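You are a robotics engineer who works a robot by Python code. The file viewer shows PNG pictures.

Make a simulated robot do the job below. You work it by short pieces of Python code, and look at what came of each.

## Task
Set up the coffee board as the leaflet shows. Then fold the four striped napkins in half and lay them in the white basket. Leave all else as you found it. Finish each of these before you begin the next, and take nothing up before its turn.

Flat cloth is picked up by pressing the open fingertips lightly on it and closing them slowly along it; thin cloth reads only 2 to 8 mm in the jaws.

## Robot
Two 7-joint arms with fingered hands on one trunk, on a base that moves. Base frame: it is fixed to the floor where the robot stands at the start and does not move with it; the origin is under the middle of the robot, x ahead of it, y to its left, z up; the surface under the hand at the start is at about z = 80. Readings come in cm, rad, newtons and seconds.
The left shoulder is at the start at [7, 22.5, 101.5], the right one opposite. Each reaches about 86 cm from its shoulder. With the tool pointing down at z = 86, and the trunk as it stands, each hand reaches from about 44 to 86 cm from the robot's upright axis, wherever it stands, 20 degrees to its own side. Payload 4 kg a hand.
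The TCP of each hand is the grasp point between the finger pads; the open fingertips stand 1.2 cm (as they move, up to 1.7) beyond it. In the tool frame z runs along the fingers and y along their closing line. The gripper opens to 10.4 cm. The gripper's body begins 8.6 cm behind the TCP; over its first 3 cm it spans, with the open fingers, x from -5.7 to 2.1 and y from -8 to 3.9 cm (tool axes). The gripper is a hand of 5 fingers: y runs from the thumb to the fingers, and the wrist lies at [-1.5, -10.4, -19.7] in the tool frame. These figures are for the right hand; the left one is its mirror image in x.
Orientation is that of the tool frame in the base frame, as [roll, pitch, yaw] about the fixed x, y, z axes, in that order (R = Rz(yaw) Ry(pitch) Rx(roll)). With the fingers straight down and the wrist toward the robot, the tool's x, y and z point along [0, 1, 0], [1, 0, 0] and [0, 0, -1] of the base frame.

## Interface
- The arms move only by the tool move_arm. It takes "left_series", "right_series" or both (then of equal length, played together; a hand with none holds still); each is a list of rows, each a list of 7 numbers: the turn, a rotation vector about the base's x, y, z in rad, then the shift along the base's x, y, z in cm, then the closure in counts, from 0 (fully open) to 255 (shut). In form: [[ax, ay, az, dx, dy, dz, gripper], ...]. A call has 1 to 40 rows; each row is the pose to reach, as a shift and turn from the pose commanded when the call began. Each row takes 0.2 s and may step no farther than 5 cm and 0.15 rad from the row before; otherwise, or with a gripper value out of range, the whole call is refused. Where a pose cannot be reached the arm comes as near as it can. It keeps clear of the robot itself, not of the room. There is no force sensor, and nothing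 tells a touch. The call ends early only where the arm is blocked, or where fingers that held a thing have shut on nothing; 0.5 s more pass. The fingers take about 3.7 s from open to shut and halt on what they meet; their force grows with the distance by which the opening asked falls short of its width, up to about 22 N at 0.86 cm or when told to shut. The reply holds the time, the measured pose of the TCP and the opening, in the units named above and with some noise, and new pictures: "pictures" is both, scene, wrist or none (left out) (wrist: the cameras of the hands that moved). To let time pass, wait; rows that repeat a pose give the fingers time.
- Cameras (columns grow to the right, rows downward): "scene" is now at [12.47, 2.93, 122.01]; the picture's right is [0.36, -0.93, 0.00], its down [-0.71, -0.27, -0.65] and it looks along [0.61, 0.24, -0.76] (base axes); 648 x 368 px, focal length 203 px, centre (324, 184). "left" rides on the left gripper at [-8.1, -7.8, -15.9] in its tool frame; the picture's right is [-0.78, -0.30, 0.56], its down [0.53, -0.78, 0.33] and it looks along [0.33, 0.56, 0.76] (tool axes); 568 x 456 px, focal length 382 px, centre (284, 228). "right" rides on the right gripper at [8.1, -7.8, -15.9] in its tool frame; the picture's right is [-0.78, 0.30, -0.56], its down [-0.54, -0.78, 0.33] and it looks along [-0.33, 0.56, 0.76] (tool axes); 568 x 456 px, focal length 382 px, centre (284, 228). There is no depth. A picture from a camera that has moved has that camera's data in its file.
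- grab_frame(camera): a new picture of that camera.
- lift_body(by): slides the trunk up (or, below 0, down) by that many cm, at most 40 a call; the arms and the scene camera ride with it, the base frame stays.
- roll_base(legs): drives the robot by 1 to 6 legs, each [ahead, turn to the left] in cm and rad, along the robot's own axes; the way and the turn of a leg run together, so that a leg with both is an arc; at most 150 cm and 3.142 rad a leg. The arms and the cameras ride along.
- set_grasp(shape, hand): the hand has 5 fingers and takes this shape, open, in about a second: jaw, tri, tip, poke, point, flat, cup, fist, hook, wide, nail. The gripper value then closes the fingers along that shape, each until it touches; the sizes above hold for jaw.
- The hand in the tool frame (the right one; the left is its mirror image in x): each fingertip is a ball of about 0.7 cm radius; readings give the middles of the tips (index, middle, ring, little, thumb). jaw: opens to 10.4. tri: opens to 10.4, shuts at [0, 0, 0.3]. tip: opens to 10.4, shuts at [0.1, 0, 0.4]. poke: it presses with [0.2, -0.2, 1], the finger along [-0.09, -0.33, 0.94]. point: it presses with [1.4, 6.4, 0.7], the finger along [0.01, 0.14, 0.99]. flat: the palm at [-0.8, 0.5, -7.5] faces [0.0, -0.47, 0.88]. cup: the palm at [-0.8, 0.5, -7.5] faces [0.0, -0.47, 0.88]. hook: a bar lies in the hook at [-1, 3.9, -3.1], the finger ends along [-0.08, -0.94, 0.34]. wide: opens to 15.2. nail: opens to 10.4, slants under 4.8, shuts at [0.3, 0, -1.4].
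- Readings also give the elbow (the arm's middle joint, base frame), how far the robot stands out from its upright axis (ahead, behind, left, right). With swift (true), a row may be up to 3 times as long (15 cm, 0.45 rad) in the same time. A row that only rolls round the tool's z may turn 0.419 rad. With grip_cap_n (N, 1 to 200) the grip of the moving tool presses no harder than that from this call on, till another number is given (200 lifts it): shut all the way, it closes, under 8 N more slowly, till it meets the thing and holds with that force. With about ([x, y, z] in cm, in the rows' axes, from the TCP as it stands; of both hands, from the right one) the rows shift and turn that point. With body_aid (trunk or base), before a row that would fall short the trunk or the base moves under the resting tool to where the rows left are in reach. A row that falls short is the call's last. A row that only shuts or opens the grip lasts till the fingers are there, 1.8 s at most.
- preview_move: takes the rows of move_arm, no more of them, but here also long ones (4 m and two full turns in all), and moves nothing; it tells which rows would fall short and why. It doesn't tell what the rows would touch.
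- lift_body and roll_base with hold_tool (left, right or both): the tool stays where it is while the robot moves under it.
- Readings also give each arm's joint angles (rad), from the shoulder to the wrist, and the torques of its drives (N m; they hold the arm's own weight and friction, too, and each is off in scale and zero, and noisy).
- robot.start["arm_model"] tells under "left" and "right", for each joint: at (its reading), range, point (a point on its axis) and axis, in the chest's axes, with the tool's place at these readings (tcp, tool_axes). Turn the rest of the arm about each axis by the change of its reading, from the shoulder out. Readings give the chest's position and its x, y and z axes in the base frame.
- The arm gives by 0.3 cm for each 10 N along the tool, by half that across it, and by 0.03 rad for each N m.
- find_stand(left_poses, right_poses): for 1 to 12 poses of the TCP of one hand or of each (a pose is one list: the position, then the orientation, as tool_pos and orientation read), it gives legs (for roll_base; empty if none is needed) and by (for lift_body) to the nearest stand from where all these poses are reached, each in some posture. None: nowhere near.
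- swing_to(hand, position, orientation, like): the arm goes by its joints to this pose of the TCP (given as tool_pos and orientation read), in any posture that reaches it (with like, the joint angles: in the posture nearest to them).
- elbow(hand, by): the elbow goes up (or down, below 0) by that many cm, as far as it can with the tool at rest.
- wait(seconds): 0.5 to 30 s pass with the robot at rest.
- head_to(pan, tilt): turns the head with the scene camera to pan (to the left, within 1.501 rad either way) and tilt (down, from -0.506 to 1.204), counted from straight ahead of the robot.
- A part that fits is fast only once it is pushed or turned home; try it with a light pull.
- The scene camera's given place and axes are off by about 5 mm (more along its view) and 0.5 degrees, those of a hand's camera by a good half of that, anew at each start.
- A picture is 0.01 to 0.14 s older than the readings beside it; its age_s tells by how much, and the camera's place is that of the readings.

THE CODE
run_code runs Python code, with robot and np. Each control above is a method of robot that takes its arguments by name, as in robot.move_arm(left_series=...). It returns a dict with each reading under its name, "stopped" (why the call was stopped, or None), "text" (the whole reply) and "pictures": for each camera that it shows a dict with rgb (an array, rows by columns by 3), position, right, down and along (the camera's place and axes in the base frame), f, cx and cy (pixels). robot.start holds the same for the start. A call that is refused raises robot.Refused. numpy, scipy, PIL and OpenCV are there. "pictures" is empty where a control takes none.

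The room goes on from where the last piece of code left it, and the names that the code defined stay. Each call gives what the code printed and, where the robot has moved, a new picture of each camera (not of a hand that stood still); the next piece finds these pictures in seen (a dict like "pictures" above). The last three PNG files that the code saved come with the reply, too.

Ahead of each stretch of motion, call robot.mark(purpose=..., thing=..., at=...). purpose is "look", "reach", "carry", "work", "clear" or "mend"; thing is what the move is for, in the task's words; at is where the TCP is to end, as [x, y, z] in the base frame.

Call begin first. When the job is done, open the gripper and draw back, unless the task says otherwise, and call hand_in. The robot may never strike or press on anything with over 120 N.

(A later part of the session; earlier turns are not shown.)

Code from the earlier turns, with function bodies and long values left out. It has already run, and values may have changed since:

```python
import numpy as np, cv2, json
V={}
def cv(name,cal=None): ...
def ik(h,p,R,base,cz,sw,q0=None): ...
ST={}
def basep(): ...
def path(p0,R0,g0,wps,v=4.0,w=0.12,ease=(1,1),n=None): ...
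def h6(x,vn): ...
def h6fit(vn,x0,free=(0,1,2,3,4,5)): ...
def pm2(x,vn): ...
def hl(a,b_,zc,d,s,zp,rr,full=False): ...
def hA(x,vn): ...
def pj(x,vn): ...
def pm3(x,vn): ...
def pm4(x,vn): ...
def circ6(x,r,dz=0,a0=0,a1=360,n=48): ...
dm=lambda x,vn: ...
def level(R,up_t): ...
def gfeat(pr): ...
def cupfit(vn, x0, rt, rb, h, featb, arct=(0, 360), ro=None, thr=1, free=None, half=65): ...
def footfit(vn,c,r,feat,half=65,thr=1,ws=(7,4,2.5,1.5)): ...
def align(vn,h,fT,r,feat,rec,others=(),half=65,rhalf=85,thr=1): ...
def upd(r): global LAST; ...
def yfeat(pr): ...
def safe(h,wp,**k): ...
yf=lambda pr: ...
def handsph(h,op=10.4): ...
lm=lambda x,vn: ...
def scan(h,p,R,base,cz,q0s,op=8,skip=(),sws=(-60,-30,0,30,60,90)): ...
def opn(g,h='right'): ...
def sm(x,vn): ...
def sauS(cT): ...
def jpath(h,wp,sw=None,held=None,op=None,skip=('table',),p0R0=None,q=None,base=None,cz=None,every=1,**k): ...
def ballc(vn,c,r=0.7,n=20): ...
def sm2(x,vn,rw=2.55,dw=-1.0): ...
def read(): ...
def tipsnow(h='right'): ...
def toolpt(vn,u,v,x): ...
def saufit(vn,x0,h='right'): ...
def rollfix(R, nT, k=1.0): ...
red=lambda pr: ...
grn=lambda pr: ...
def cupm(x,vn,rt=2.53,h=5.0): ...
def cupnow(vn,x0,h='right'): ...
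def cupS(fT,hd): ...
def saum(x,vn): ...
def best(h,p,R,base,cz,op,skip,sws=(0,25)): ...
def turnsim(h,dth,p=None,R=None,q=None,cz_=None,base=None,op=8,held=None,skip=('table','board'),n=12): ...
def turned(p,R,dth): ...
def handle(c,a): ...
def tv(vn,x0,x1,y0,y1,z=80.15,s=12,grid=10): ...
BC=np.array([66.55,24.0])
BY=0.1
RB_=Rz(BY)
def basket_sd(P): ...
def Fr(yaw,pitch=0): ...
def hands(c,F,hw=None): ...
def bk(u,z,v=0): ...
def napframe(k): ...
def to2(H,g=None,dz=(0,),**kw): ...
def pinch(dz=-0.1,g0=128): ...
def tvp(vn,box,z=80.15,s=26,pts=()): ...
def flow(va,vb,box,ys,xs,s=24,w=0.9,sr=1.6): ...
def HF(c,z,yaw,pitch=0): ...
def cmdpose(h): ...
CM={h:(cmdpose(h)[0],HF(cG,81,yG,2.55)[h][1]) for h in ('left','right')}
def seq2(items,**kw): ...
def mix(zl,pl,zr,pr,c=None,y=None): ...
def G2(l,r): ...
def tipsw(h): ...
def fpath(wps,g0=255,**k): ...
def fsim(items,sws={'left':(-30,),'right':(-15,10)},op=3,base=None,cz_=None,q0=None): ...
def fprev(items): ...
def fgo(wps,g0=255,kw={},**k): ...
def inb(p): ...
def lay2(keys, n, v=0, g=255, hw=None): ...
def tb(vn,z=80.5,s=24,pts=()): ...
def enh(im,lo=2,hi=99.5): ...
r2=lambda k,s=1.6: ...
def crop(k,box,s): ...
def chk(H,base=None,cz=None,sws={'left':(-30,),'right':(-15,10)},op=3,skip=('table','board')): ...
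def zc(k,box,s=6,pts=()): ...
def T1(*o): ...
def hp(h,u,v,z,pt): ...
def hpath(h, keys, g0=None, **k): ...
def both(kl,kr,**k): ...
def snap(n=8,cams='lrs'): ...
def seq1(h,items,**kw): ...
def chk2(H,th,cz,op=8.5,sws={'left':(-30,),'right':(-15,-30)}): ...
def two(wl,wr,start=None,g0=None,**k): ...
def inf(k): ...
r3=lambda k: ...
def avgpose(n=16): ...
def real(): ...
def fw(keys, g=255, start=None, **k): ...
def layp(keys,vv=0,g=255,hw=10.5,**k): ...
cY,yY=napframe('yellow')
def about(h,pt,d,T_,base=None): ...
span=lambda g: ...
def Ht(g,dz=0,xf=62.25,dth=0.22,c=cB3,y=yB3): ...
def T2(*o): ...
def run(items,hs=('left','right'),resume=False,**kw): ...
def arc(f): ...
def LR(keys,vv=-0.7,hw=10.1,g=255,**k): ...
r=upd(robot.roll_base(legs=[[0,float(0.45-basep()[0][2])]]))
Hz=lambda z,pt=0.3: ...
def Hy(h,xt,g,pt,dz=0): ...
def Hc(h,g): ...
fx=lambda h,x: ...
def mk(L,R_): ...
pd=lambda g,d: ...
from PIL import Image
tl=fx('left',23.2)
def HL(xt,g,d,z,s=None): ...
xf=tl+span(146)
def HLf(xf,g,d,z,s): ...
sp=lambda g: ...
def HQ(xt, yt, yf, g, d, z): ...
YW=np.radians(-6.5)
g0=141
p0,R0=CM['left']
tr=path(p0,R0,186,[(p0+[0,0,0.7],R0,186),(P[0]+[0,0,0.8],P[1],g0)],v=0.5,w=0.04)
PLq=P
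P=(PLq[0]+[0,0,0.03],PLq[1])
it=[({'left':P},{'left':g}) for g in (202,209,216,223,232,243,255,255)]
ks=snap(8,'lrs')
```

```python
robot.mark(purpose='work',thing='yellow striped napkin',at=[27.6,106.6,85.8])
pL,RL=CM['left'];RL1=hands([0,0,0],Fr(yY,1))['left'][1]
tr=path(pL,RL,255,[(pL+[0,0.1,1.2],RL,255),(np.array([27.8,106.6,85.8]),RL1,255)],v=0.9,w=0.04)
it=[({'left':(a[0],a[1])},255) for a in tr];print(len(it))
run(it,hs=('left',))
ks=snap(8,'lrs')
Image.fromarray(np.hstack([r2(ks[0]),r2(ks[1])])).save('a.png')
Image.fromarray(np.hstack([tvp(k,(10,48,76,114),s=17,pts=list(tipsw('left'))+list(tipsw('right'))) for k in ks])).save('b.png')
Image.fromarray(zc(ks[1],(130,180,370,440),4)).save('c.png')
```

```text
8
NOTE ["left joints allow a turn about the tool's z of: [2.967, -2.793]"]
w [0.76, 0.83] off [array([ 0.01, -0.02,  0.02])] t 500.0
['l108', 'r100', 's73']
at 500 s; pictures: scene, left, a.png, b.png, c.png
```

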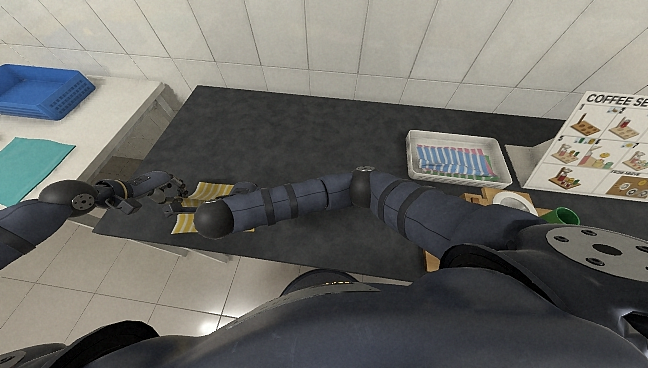

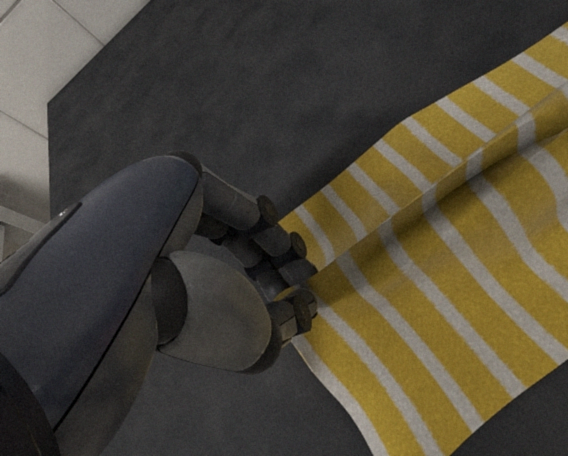

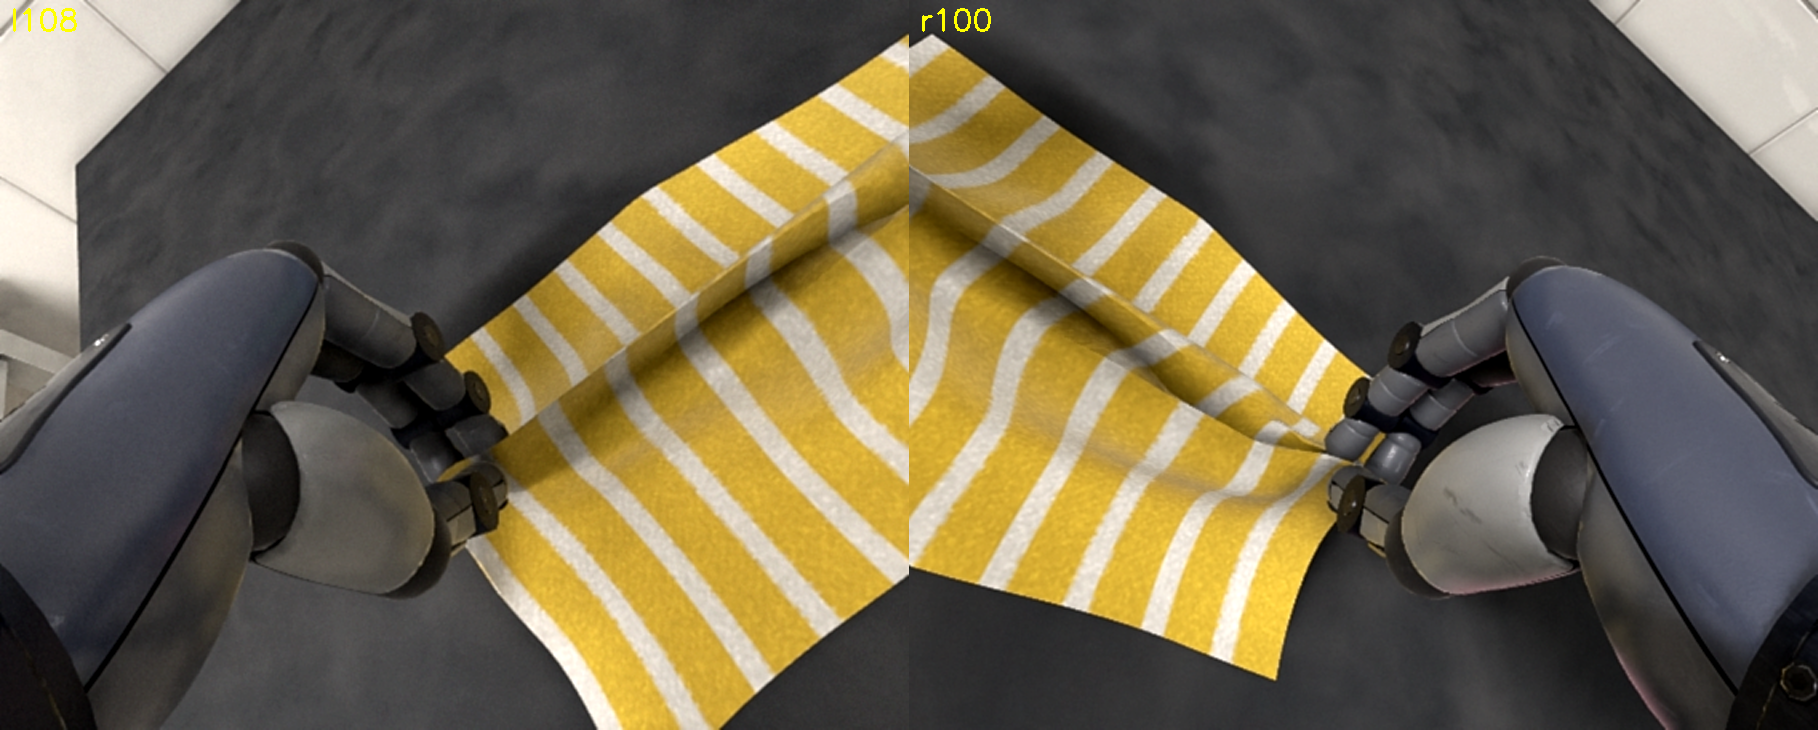

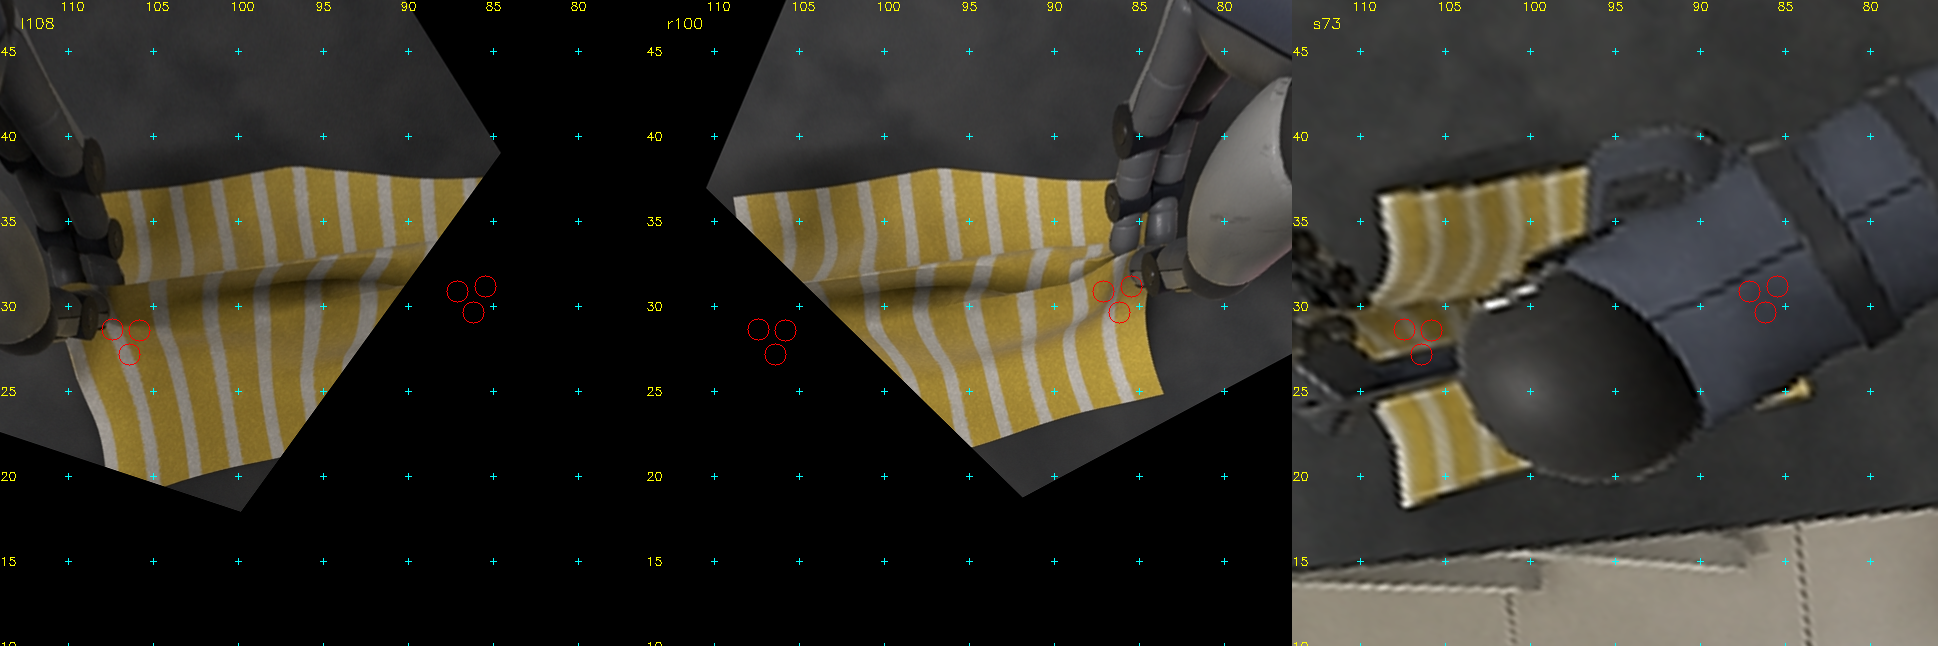

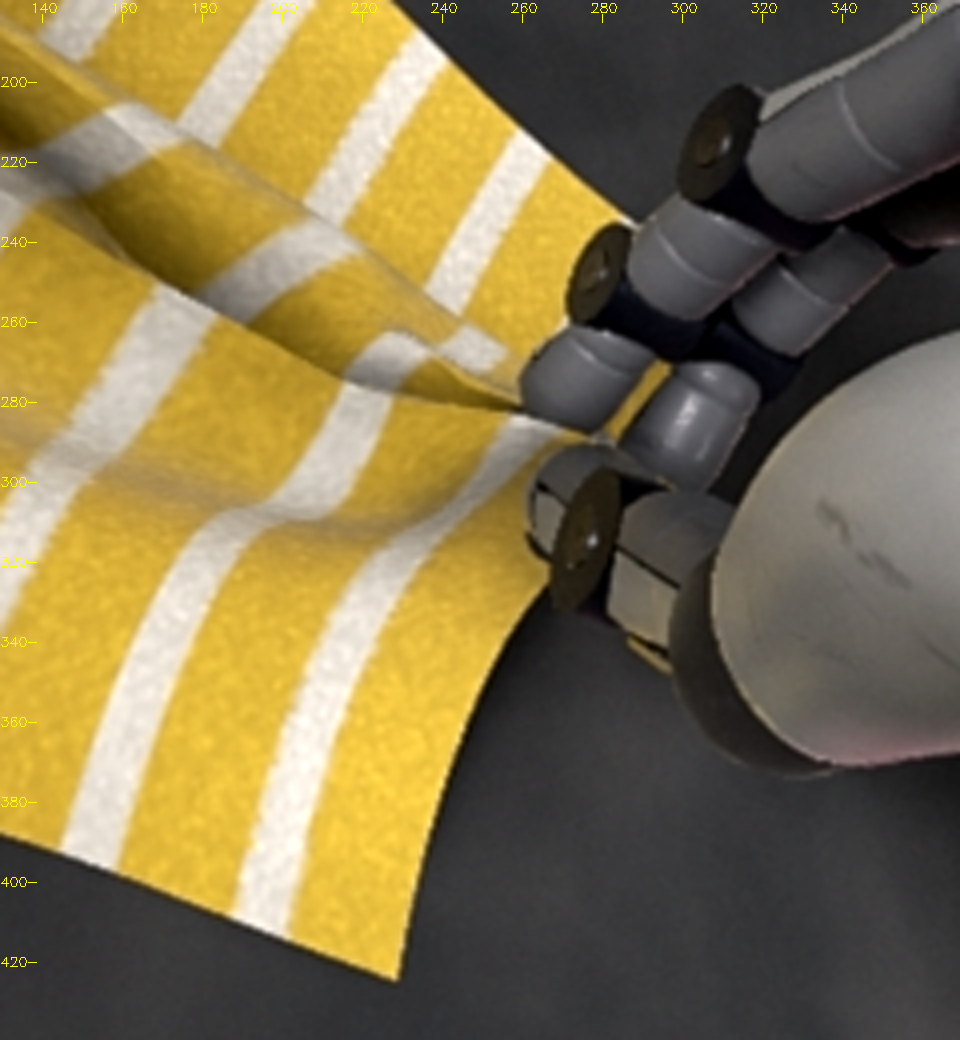

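```python
print(CM, np.linalg.norm(CM['left'][0]-CM['right'][0]))
real()
```

```text
{'left': (array([ 27.8, 106.6,  85.8]), array([[ 0.02,  1.  ,  0.02],
       [ 1.  , -0.02, -0.09],
       [-0.09,  0.02, -1.  ]])), 'right': (array([30.03, 86.05, 85.51]), array([[-0.19,  0.98, -0.01],
       [ 0.98,  0.19,  0.09],
       [ 0.09,  0.01, -1.  ]]))} 20.669347777019727
left sw 7 [ 0.47  1.4  -0.88  1.9   1.4  -0.59 -0.03] [(54.9, 'wall', 8), (55.3, 'holder', 68), (56.1, 'post', 68)]
right sw -37 [ 0.86 -0.16 -1.52  1.66  0.2  -1.91  1.83] [(11.6, 'holder', 64), (12.3, 'post', 64), (17.9, 'dripB', 64)]
at 500 s; pictures: none, as the robot has not moved
```

```python
b_,c_=basep();o=np.array([b_[0],b_[1],0]);print(b_,c_)
def pol(r,a,z): return o+[r*np.cos(a),r*np.sin(a),z]
keys=[([29.3,96.3,89.5],0.11,2,10.3),([32.5,96.3,95.5],0.15,5,10.25),([44,96,99.8],0.3,10,10.2),(pol(70,0.447+0.17,100.3),0.447+0.03,14,10.2)]
LIFT=fw(keys,v=2.6,w=0.07);print(len(LIFT),keys[-1])
print(fprev(LIFT))
fsim(LIFT,sws={'left':(-30,5),'right':(-37,-15,10)})
H=LIFT[-1][0]
for sw in (-45,-37,-25,-10):
    q,e,s=ik('right',*H['right'],b_,c_,sw,np.array(ST['right_joint angles']));print(sw,round(e,2),np.round(q,2));turnsim('right',-0.602,q=q,op=3)
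print(turned(keys[-1][0],np.eye(3),-0.602)[0])
```

```text
(1.25, 55.0, 0.44736852120033116) 121.33
18 (array([ 58.34,  95.5 , 100.3 ]), 0.477, 14, 10.2)
every row is in reach
left -30 n 18 err 0.0 q4 1.6 2.01 [(30.4, 'wall', 2, 17), (55.3, 'holder', 68, 0), (56.1, 'post', 68, 0)]
left 5 n 18 err 0.0 q4 1.6 2.01 [(30.4, 'wall', 2, 17), (55.3, 'holder', 68, 0), (56.1, 'post', 68, 0)]
right -37 n 18 err 0.04 q4 1.38 1.79 [(8.5, 'holder', 63, 14), (8.9, 'post', 63, 14), (14.4, 'dripB', 63, 14)]
right -15 n 18 err 0.0 q4 1.38 1.79 [(11.4, 'holder', 63, 14), (11.7, 'post', 63, 14), (16.5, 'dripB', 63, 16)]
right 10 n 18 err 0.0 q4 1.38 1.79 [(15.9, 'holder', 65, 17), (16.1, 'post', 65, 16), (20.2, 'dripB', 65, 16)]
-45 0.0 [ 1.04  0.12 -0.88  1.38  0.31 -1.27  0.76]
turn right [(-1.5, 'post', 61, np.float64(-0.38)), (-1.3, 'holder', 61, np.float64(-0.49)), (0.2, 'dripB', 61, np.float64(-0.6))]
-37 0.0 [ 1.11  0.18 -1.    1.38  0.39 -1.24  0.85]
turn right [(0.5, 'post', 61, np.float64(-0.38)), (0.7, 'holder', 61, np.float64(-0.44)), (2.1, 'dripB', 61, np.float64(-0.6))]
-25 0.0 [ 1.23  0.23 -1.19  1.38  0.5  -1.18  0.98]
turn right [(4.1, 'holder', 61, np.float64(-0.44)), (4.2, 'post', 61, np.float64(-0.38)), (5.5, 'dripB', 61, np.float64(-0.6))]
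-10 0.0 [ 1.39  0.28 -1.44  1.38  0.64 -1.09  1.14]
turn right [(8.8, 'holder', 61, np.float64(-0.38)), (9.1, 'post', 61, np.float64(-0.38)), (10.1, 'dripB', 61, np.float64(-0.6))]
[ 71.24  56.05 100.3 ]
at 500 s; pictures: scene
```

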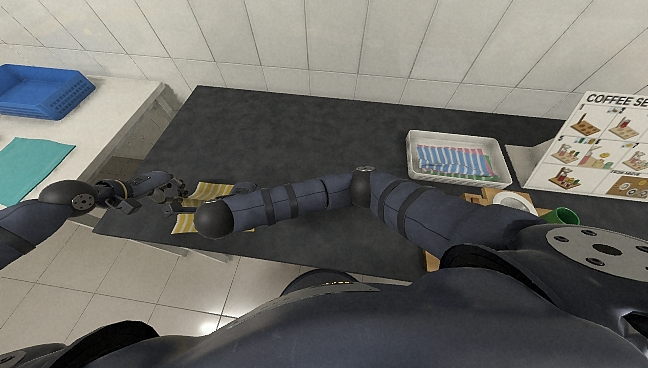

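```python
robot.mark(purpose='carry',thing='yellow striped napkin',at=[63.0,86.4,100.3])
run(LIFT);real()
turnsim('right',-0.602,op=3);turnsim('left',-0.602,op=3)
ks=snap(8,'lrs')
Image.fromarray(np.hstack([r2(ks[0]),r2(ks[1])])).save('a.png')
Image.fromarray(r2(ks[2],2.4)).save('c.png')
```

```text
NOTE ["left joints allow a turn about the tool's z of: [1.92, -1.571]", "right joints allow a turn about the tool's z of: [1.571, -1.745]"]
w [0.53, 0.83] off [array([ 0.02, -0.02, -0.04]), array([ 0.03, -0.04, -0.01])] t 504.2
left sw -30 [ 1.    0.71 -0.85  1.6   0.69 -1.1   0.64] [(30.4, 'wall', 2), (55.2, 'holder', 68), (56.0, 'post', 68)]
right sw -7 [ 1.42  0.28 -1.48  1.38  0.66 -1.07  1.17] [(12.8, 'holder', 63), (13.1, 'post', 63), (17.5, 'dripB', 64)]
turn right [(9.7, 'holder', 61, np.float64(-0.38)), (9.9, 'post', 61, np.float64(-0.38)), (10.9, 'dripB', 61, np.float64(-0.6))]
turn left [(15.4, 'wall', 8, np.float64(-0.6)), (28.5, 'basket', 5, np.float64(-0.6)), (33.8, 'holder', 47, np.float64(-0.6)), (45.8, 'post', 47, np.float64(-0.33))]
['l109', 'r101', 's74']
at 505 s; pictures: scene, right, left, a.png, c.png
```

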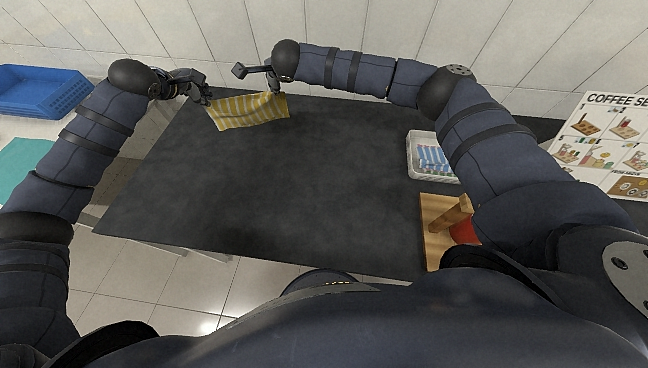

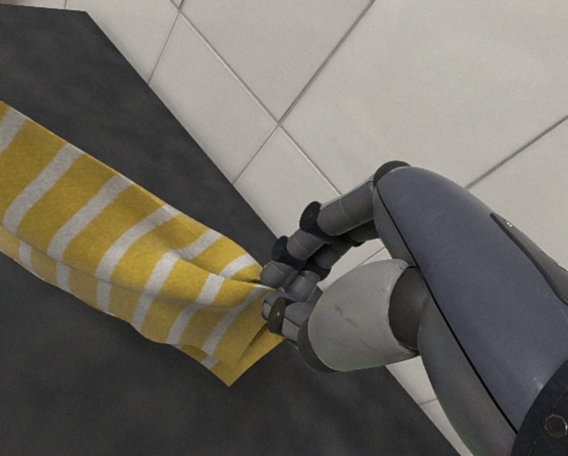

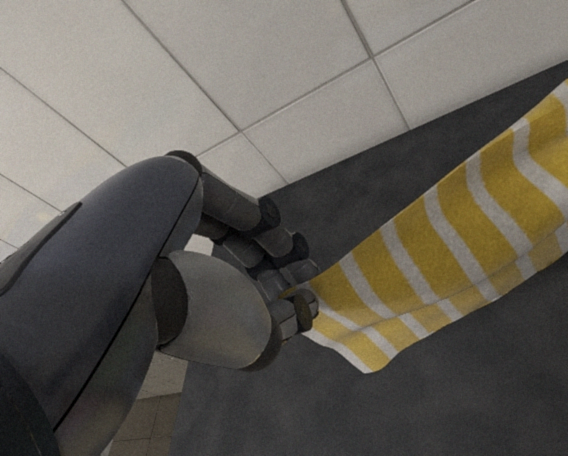

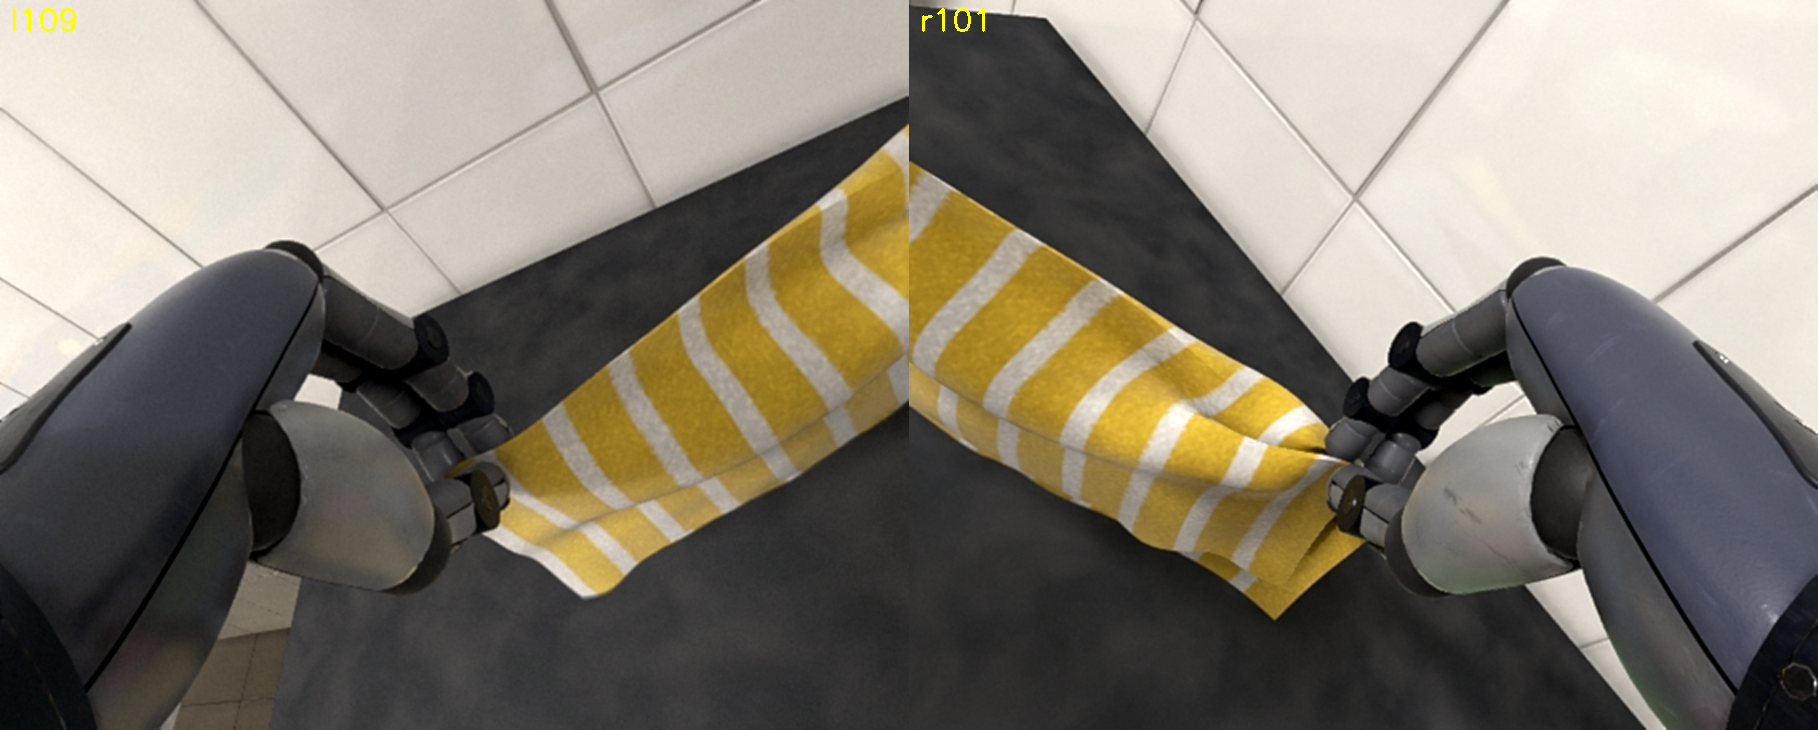

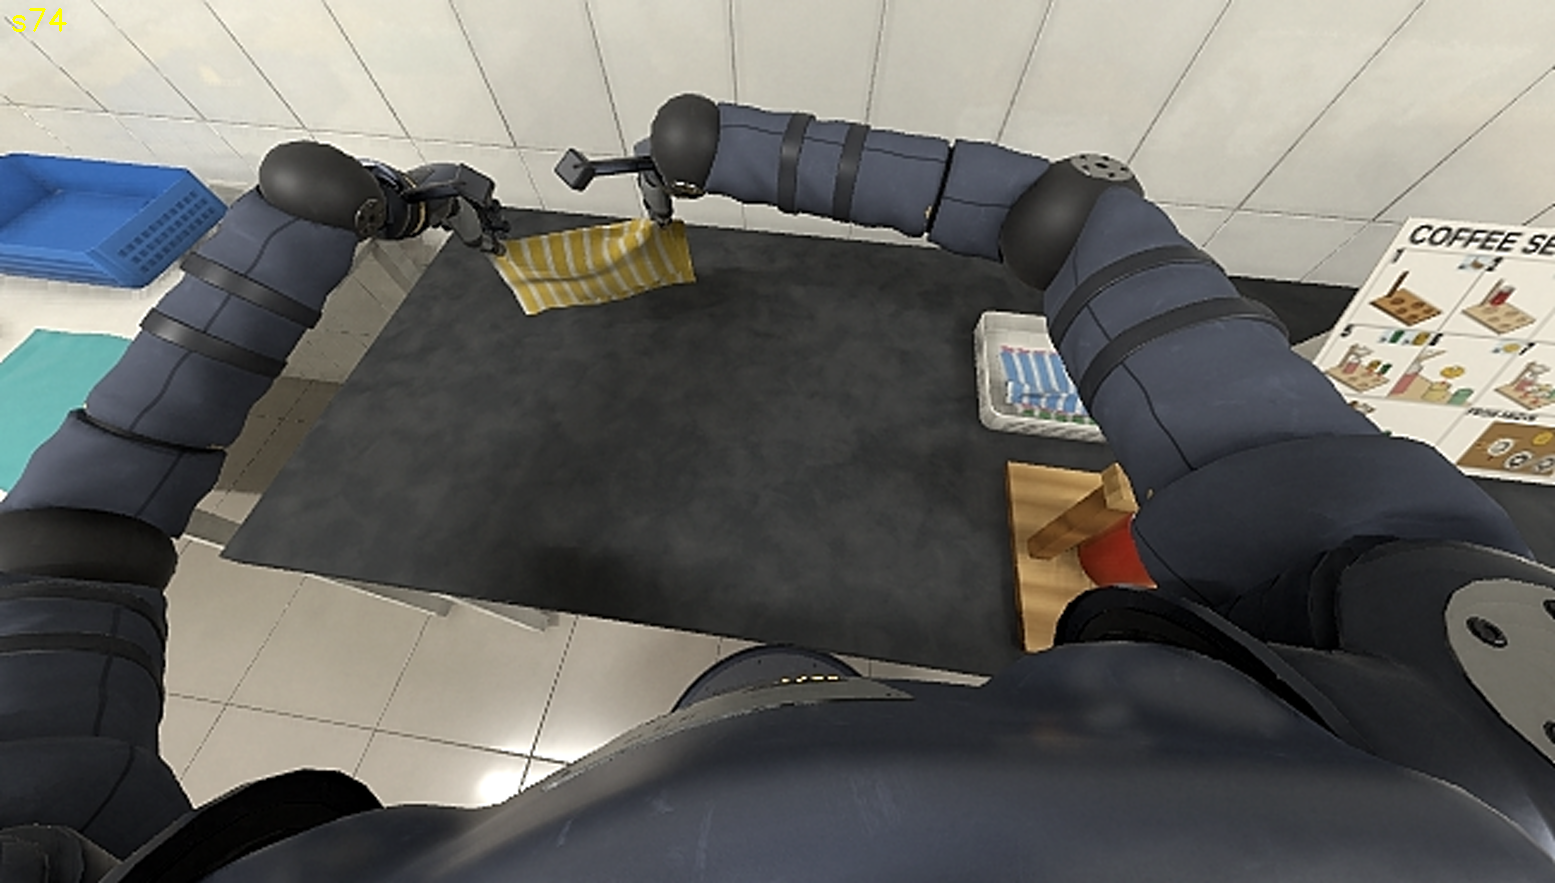

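```python
robot.mark(purpose='carry',thing='yellow striped napkin',at=[70.0,45.9,100.3])
r=upd(robot.roll_base([[0,-0.155-basep()[0][2]]]));print(r['stopped'],basep(),ST['left_gripper_width'],ST['right_gripper_width'])
for h in CM: CM[h]=cmdpose(h)
print(CM['left'][0],CM['right'][0]);real()
CAR=fw([([74.8,42,100.3],-0.1,17,10.2),(bk(11.6,98.3,-0.3),BY,27,10.25)],v=3.0,w=0.08)
print(len(CAR),fprev(CAR));fsim(CAR,sws={'left':(-30,),'right':(-15,10)})
```

```text
Traceback (most recent call last):
  File "code239", line 2, in <module>
    r=upd(robot.roll_base([[0,-0.155-basep()[0][2]]]));print(r['stopped'],basep(),ST['left_gripper_width'],ST['right_gripper_width'])
          ~~~~~~~~~~~~~~~^^^^^^^^^^^^^^^^^^^^^^^^^^^^
TypeError: Robot.__getattr__.<locals>.call() takes 0 positional arguments but 1 was given
at 505 s; pictures: none, as the robot has not moved
```

```python
r=upd(robot.roll_base(legs=[[0,float(-0.155-basep()[0][2])]]));print(r['stopped'],basep(),ST['left_gripper_width'],ST['right_gripper_width'])
for h in CM: CM[h]=cmdpose(h)
print(CM['left'][0],CM['right'][0]);real()
CAR=fw([([74.8,42,100.3],-0.1,17,10.2),(bk(11.6,98.3,-0.3),BY,27,10.25)],v=3.0,w=0.08)
print(len(CAR),fprev(CAR));fsim(CAR,sws={'left':(-30,),'right':(-15,10)})
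```

```text
None ((1.27, 55.08, -0.15066503808450352), 121.22) 0.53 0.83
[ 72.51  66.48 100.3 ] [ 69.96  46.21 100.26]
left sw -30 [ 1.    0.71 -0.85  1.6   0.69 -1.1   0.64] [(15.4, 'wall', 8), (29.0, 'basket', 5), (34.1, 'holder', 47)]
right sw -7 [ 1.42  0.28 -1.48  1.38  0.66 -1.08  1.16] [(10.5, 'holder', 57), (10.8, 'post', 57), (10.9, 'dripB', 61)]
13 every row is in reach
left -30 n 13 err 0.0 q4 0.64 1.58 [(12.4, 'basket', 30, 12), (13.8, 'wall', 8, 4), (15.7, 'holder', 54, 12)]
right -15 n 13 err 0.0 q4 0.59 1.38 [(4.7, 'leaflet', 41, 12), (8.5, 'dripB', 61, 0), (8.6, 'holder', 61, 0), (9.3, 'post', 57, 0)]
right 10 n 13 err 0.0 q4 0.59 1.38 [(4.7, 'leaflet', 41, 12), (11.7, 'holder', 56, 12), (12.0, 'dripB', 57, 12), (14.2, 'post', 56, 0)]
at 507 s; pictures: scene, right, left
```

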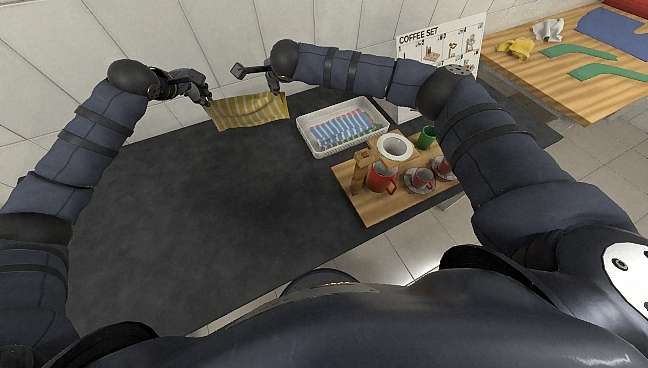

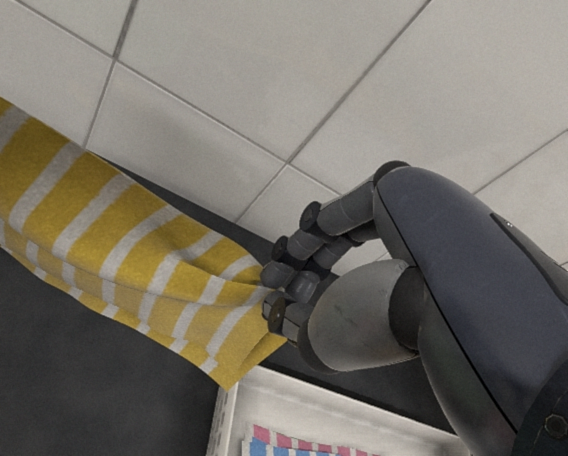

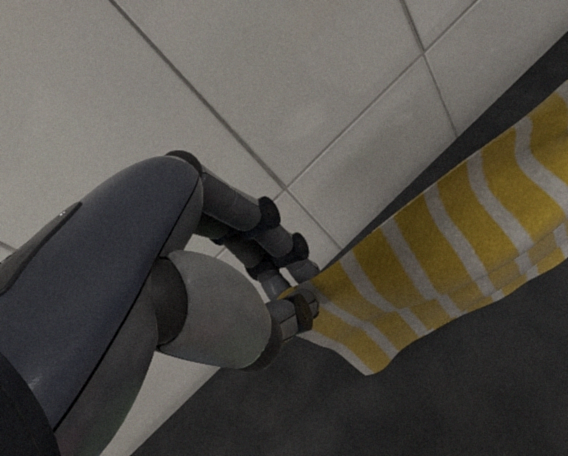

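```python
robot.mark(purpose='carry',thing='yellow striped napkin',at=[float(x) for x in np.round(CAR[-1][0]['right'][0],1)])
run(CAR);real()
ks=snap(8,'lrs')
Image.fromarray(np.hstack([r2(ks[0]),r2(ks[1])])).save('a.png')
Image.fromarray(zc(ks[2],(250,50,430,180),7)).save('c.png')
```

```text
NOTE ["left joints allow a turn about the tool's z of: [0.873, -0.175]", "right joints allow a turn about the tool's z of: [0.0, 0.0]"]
w [0.53, 0.83] off [array([-0.04,  0.04, -0.01]), array([ 0.06,  0.08, -0.04])] t 510.3
left sw -23 [ 1.28 -0.22 -1.29  0.65  0.09 -1.    1.32] [(12.4, 'basket', 30), (15.2, 'wall', 8), (16.1, 'holder', 54)]
right sw -20 [ 1.28  0.49 -1.14  0.59  1.85 -0.52 -0.71] [(4.6, 'leaflet', 41), (8.9, 'holder', 61), (9.3, 'dripB', 58)]
['l110', 'r102', 's75']
at 511 s; pictures: scene, right, left, a.png, c.png
```

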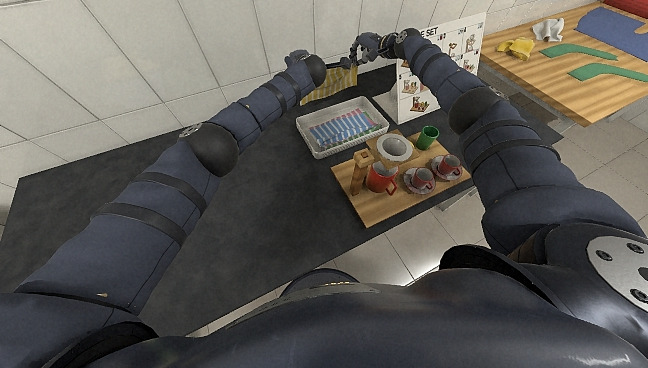

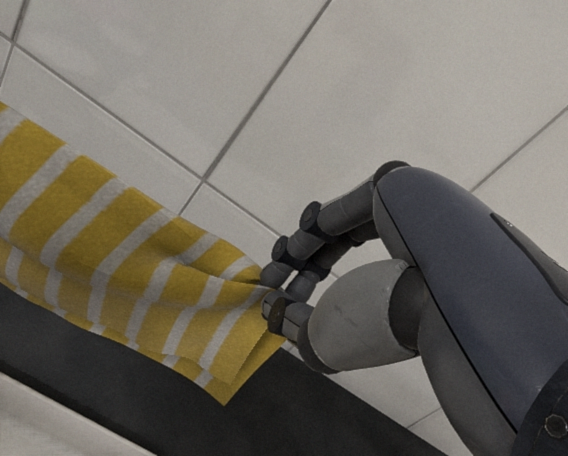

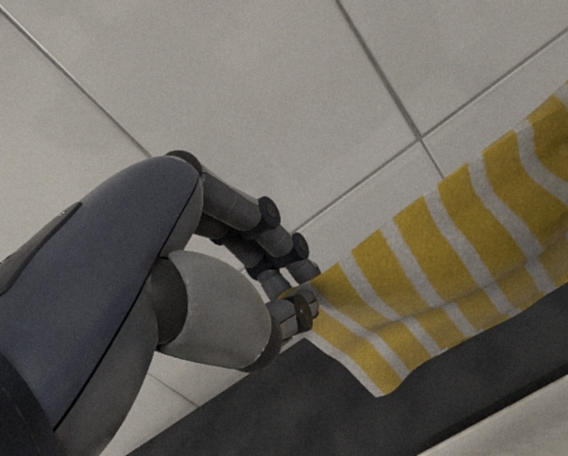

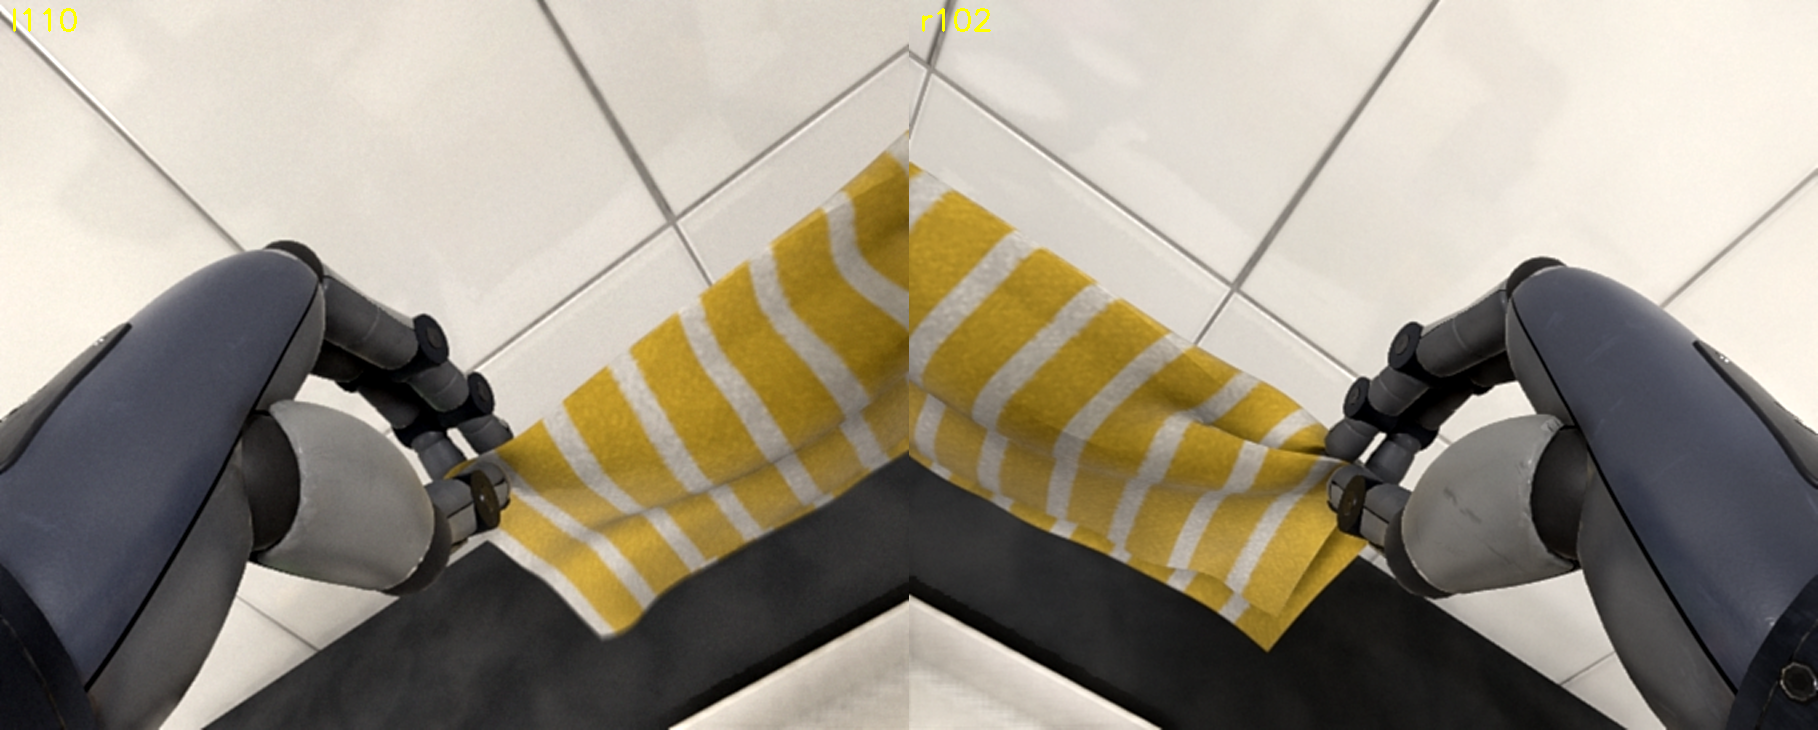

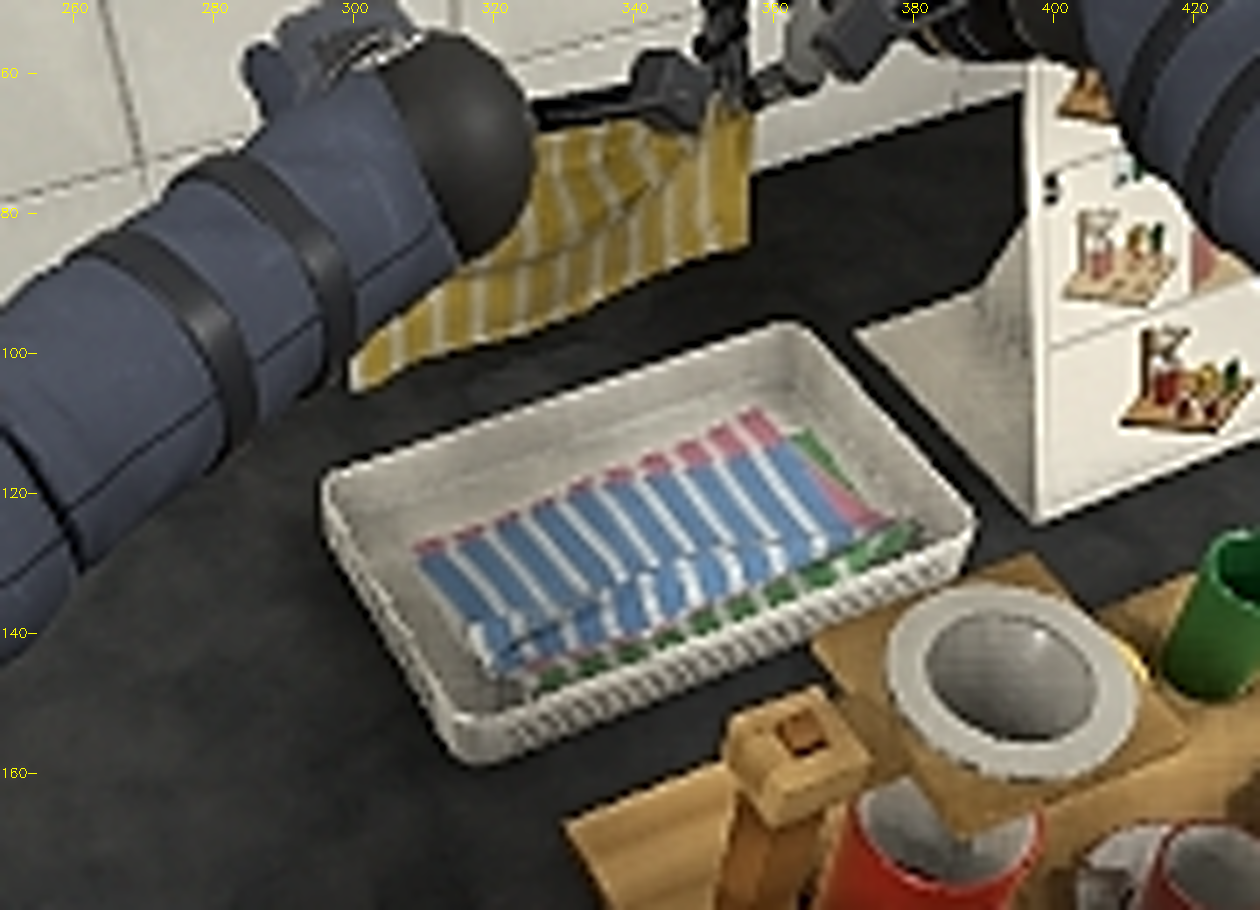

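```python
print('L',T1(('l110',381,398.5),('s75',300.2,105.5)))
print('R',T1(('r102',224.2,406.5),('s75',356.4,84.2)))
Image.fromarray(np.hstack([zc('r102',(90,270,310,420),4.2),zc('l110',(320,290,540,440),4.2)])).save('a.png')
print([k for k in V if k[0] in 'lr'][-70:])
```

```text
L (array([13.52, 11.8 , 85.78]), np.float64(2.3))
R (array([ 12.12, -12.86,  88.6 ]), np.float64(2.1))
['r69', 'l75', 'r70', 'l76', 'r71', 'l77', 'r72', 'l78', 'r73', 'l79', 'r74', 'l80', 'r75', 'l81', 'r76', 'l82', 'r77', 'l83', 'r78', 'l84', 'r79', 'l85', 'r80', 'l86', 'r81', 'l87', 'r82', 'l88', 'r83', 'l89', 'r84', 'l90', 'r85', 'l91', 'r86', 'l92', 'r87', 'l93', 'r88', 'l94', 'r89', 'l95', 'r90', 'l96', 'r91', 'l97', 'r92', 'l98', 'r93', 'l99', 'r94', 'l100', 'r95', 'l101', 'r96', 'l102', 'r97', 'l103', 'r98', 'l104', 'l105', 'l106', 'l107', 'r99', 'l108', 'r100', 'l109', 'r101', 'l110', 'r102']
at 511 s; pictures: a.png
```

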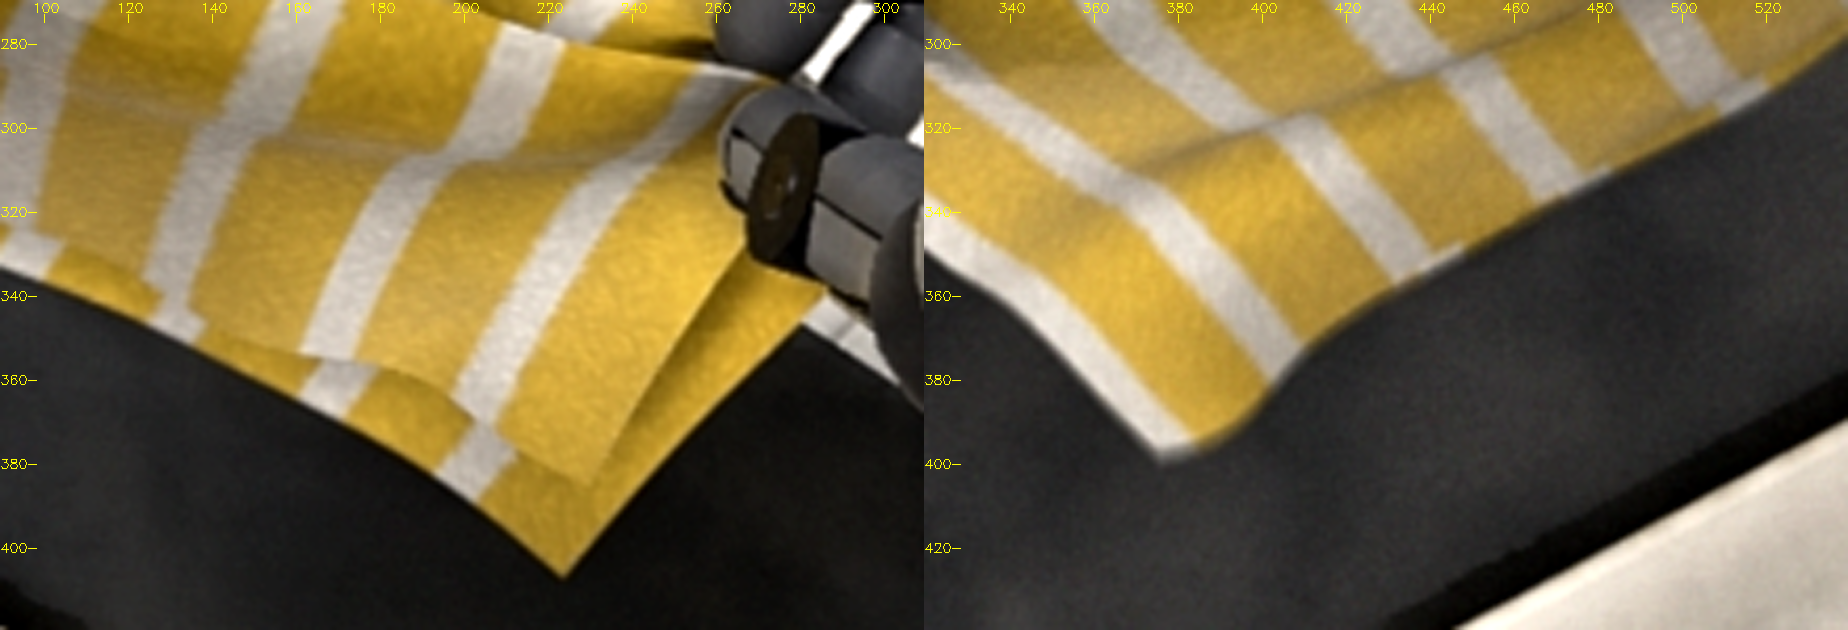

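```python
def rayu(k,px,u):
    c=cv(k);d=np.array(c['along'])+np.array(c['right'])*(px[0]-c['cx'])/c['f']+np.array(c['down'])*(px[1]-c['cy'])/c['f'];o_=np.array(c['position'])
    n=RB_@[1.,0,0];t=(u-(o_-np.r_[BC,0])@n)/(d@n);return np.round(inb(o_+t*d),2)
for u in (11.5,12.5,13.5): print(u,rayu('l110',(377,399.5),u),rayu('r102',(223.5,407),u),rayu('r102',(230,385),u),rayu('s75',(300.2,105.5),u),rayu('s75',(356.4,84.2),u))
for pe in (9,14,20):
    K=[(11.3,95.3,11.3,93.8,27),(8.3,93.4,8.3,91.9,25),(4.2,90.7,4.4,89.6,22),(0.6,88.2,1.0,87.5,(pe+23)/2),(-3.3,85.5,-2.7,85.3,pe)]
    LAY=LR(K,vv=-0.3,hw=10.2,v=1.7,w=0.06)
    print(pe,len(LAY),fprev(LAY));fsim(LAY,sws={'left':(-23,),'right':(-20,)})
```

```text
11.5 [11.5  11.14 88.43] [ 11.5  -12.65  89.2 ] [ 11.5  -11.84  91.19] [11.5  12.58 87.7 ] [ 11.5  -12.25  89.22]
12.5 [12.5  11.58 87.05] [ 12.5  -13.19  87.87] [ 12.5  -12.33  89.99] [12.5  12.25 86.86] [ 12.5  -12.98  88.4 ]
13.5 [13.5  12.02 85.67] [ 13.5  -13.73  86.54] [ 13.5  -12.82  88.79] [13.5  11.92 86.01] [ 13.5  -13.7   87.58]
9 15 every row is in reach
left -23 n 15 err 0.0 q4 0.61 1.05 [(3.2, 'basket', 29, 14), (5.3, 'holder', 47, 14), (5.8, 'dripB', 47, 14), (11.4, 'post', 52, 6)]
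right -20 n 15 err 0.0 q4 0.52 1.12 [(3.6, 'basket', 28, 14), (4.5, 'leaflet', 42, 2), (5.9, 'holder', 47, 14), (6.4, 'dripB', 57, 4)]
14 15 every row is in reach
left -23 n 15 err 0.0 q4 0.61 1.08 [(3.0, 'basket', 28, 14), (3.8, 'holder', 47, 14), (4.4, 'dripB', 47, 14), (11.4, 'post', 52, 6)]
right -20 n 15 err 0.0 q4 0.52 1.17 [(3.3, 'basket', 28, 14), (4.5, 'holder', 47, 14), (4.5, 'leaflet', 42, 2), (6.4, 'dripB', 57, 4)]
20 15 every row is in reach
left -23 n 15 err 0.0 q4 0.61 1.1 [(2.3, 'holder', 46, 14), (2.6, 'basket', 28, 14), (3.0, 'dripB', 47, 14), (11.5, 'post', 52, 6)]
right -20 n 15 err 0.0 q4 0.52 1.21 [(3.0, 'basket', 28, 14), (3.1, 'holder', 47, 14), (4.5, 'leaflet', 42, 2), (5.0, 'dripB', 47, 14)]
at 511 s; pictures: scene
```

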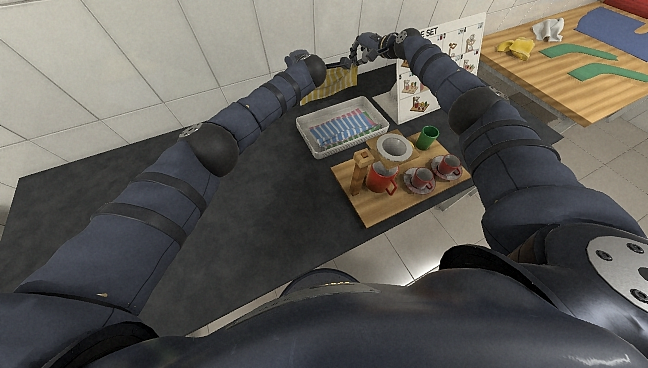

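```python
K=[(11.3,95.2,11.3,93.6,27),(8.3,93.2,8.3,91.7,25),(4.2,90.6,4.4,89.5,22),(0.6,88.2,1.0,87.5,16.5),(-3.2,85.6,-2.6,85.4,10)]
LAY=LR(K,vv=-0.3,hw=10.2,v=1.6,w=0.06)
robot.mark(purpose='carry',thing='yellow striped napkin',at=[float(x) for x in np.round(LAY[-1][0]['right'][0],1)])
run(LAY);real()
ks=snap(8,'lrs')
Image.fromarray(np.hstack([r2(ks[0]),r2(ks[1])])).save('a.png')
Image.fromarray(np.hstack([tb(ks[0],82.3),tb(ks[1],82.3)])).save('b.png')
Image.fromarray(zc(ks[2],(250,50,430,180),7)).save('c.png')
```

```text
NOTE ["left joints allow a turn about the tool's z of: [1.047, -0.349]", "right joints allow a turn about the tool's z of: [0.0, 0.0]"]
w [0.53, 0.64] off [array([-0.07, -0.01, -0.06]), array([-0.  , -0.03, -0.01])] t 514.5
left sw -23 [ 1.09 -0.12 -1.44  1.05  0.27 -1.27  1.49] [(3.3, 'basket', 29), (5.2, 'holder', 47), (5.7, 'dripB', 47)]
right sw -1 [ 1.13  0.84 -1.4   1.13  1.6  -0.5  -0.21] [(3.6, 'basket', 11), (5.2, 'leaflet', 39), (5.7, 'holder', 47)]
['l111', 'r103', 's76']
at 514 s; pictures: scene, right, left, a.png, b.png, c.png
```

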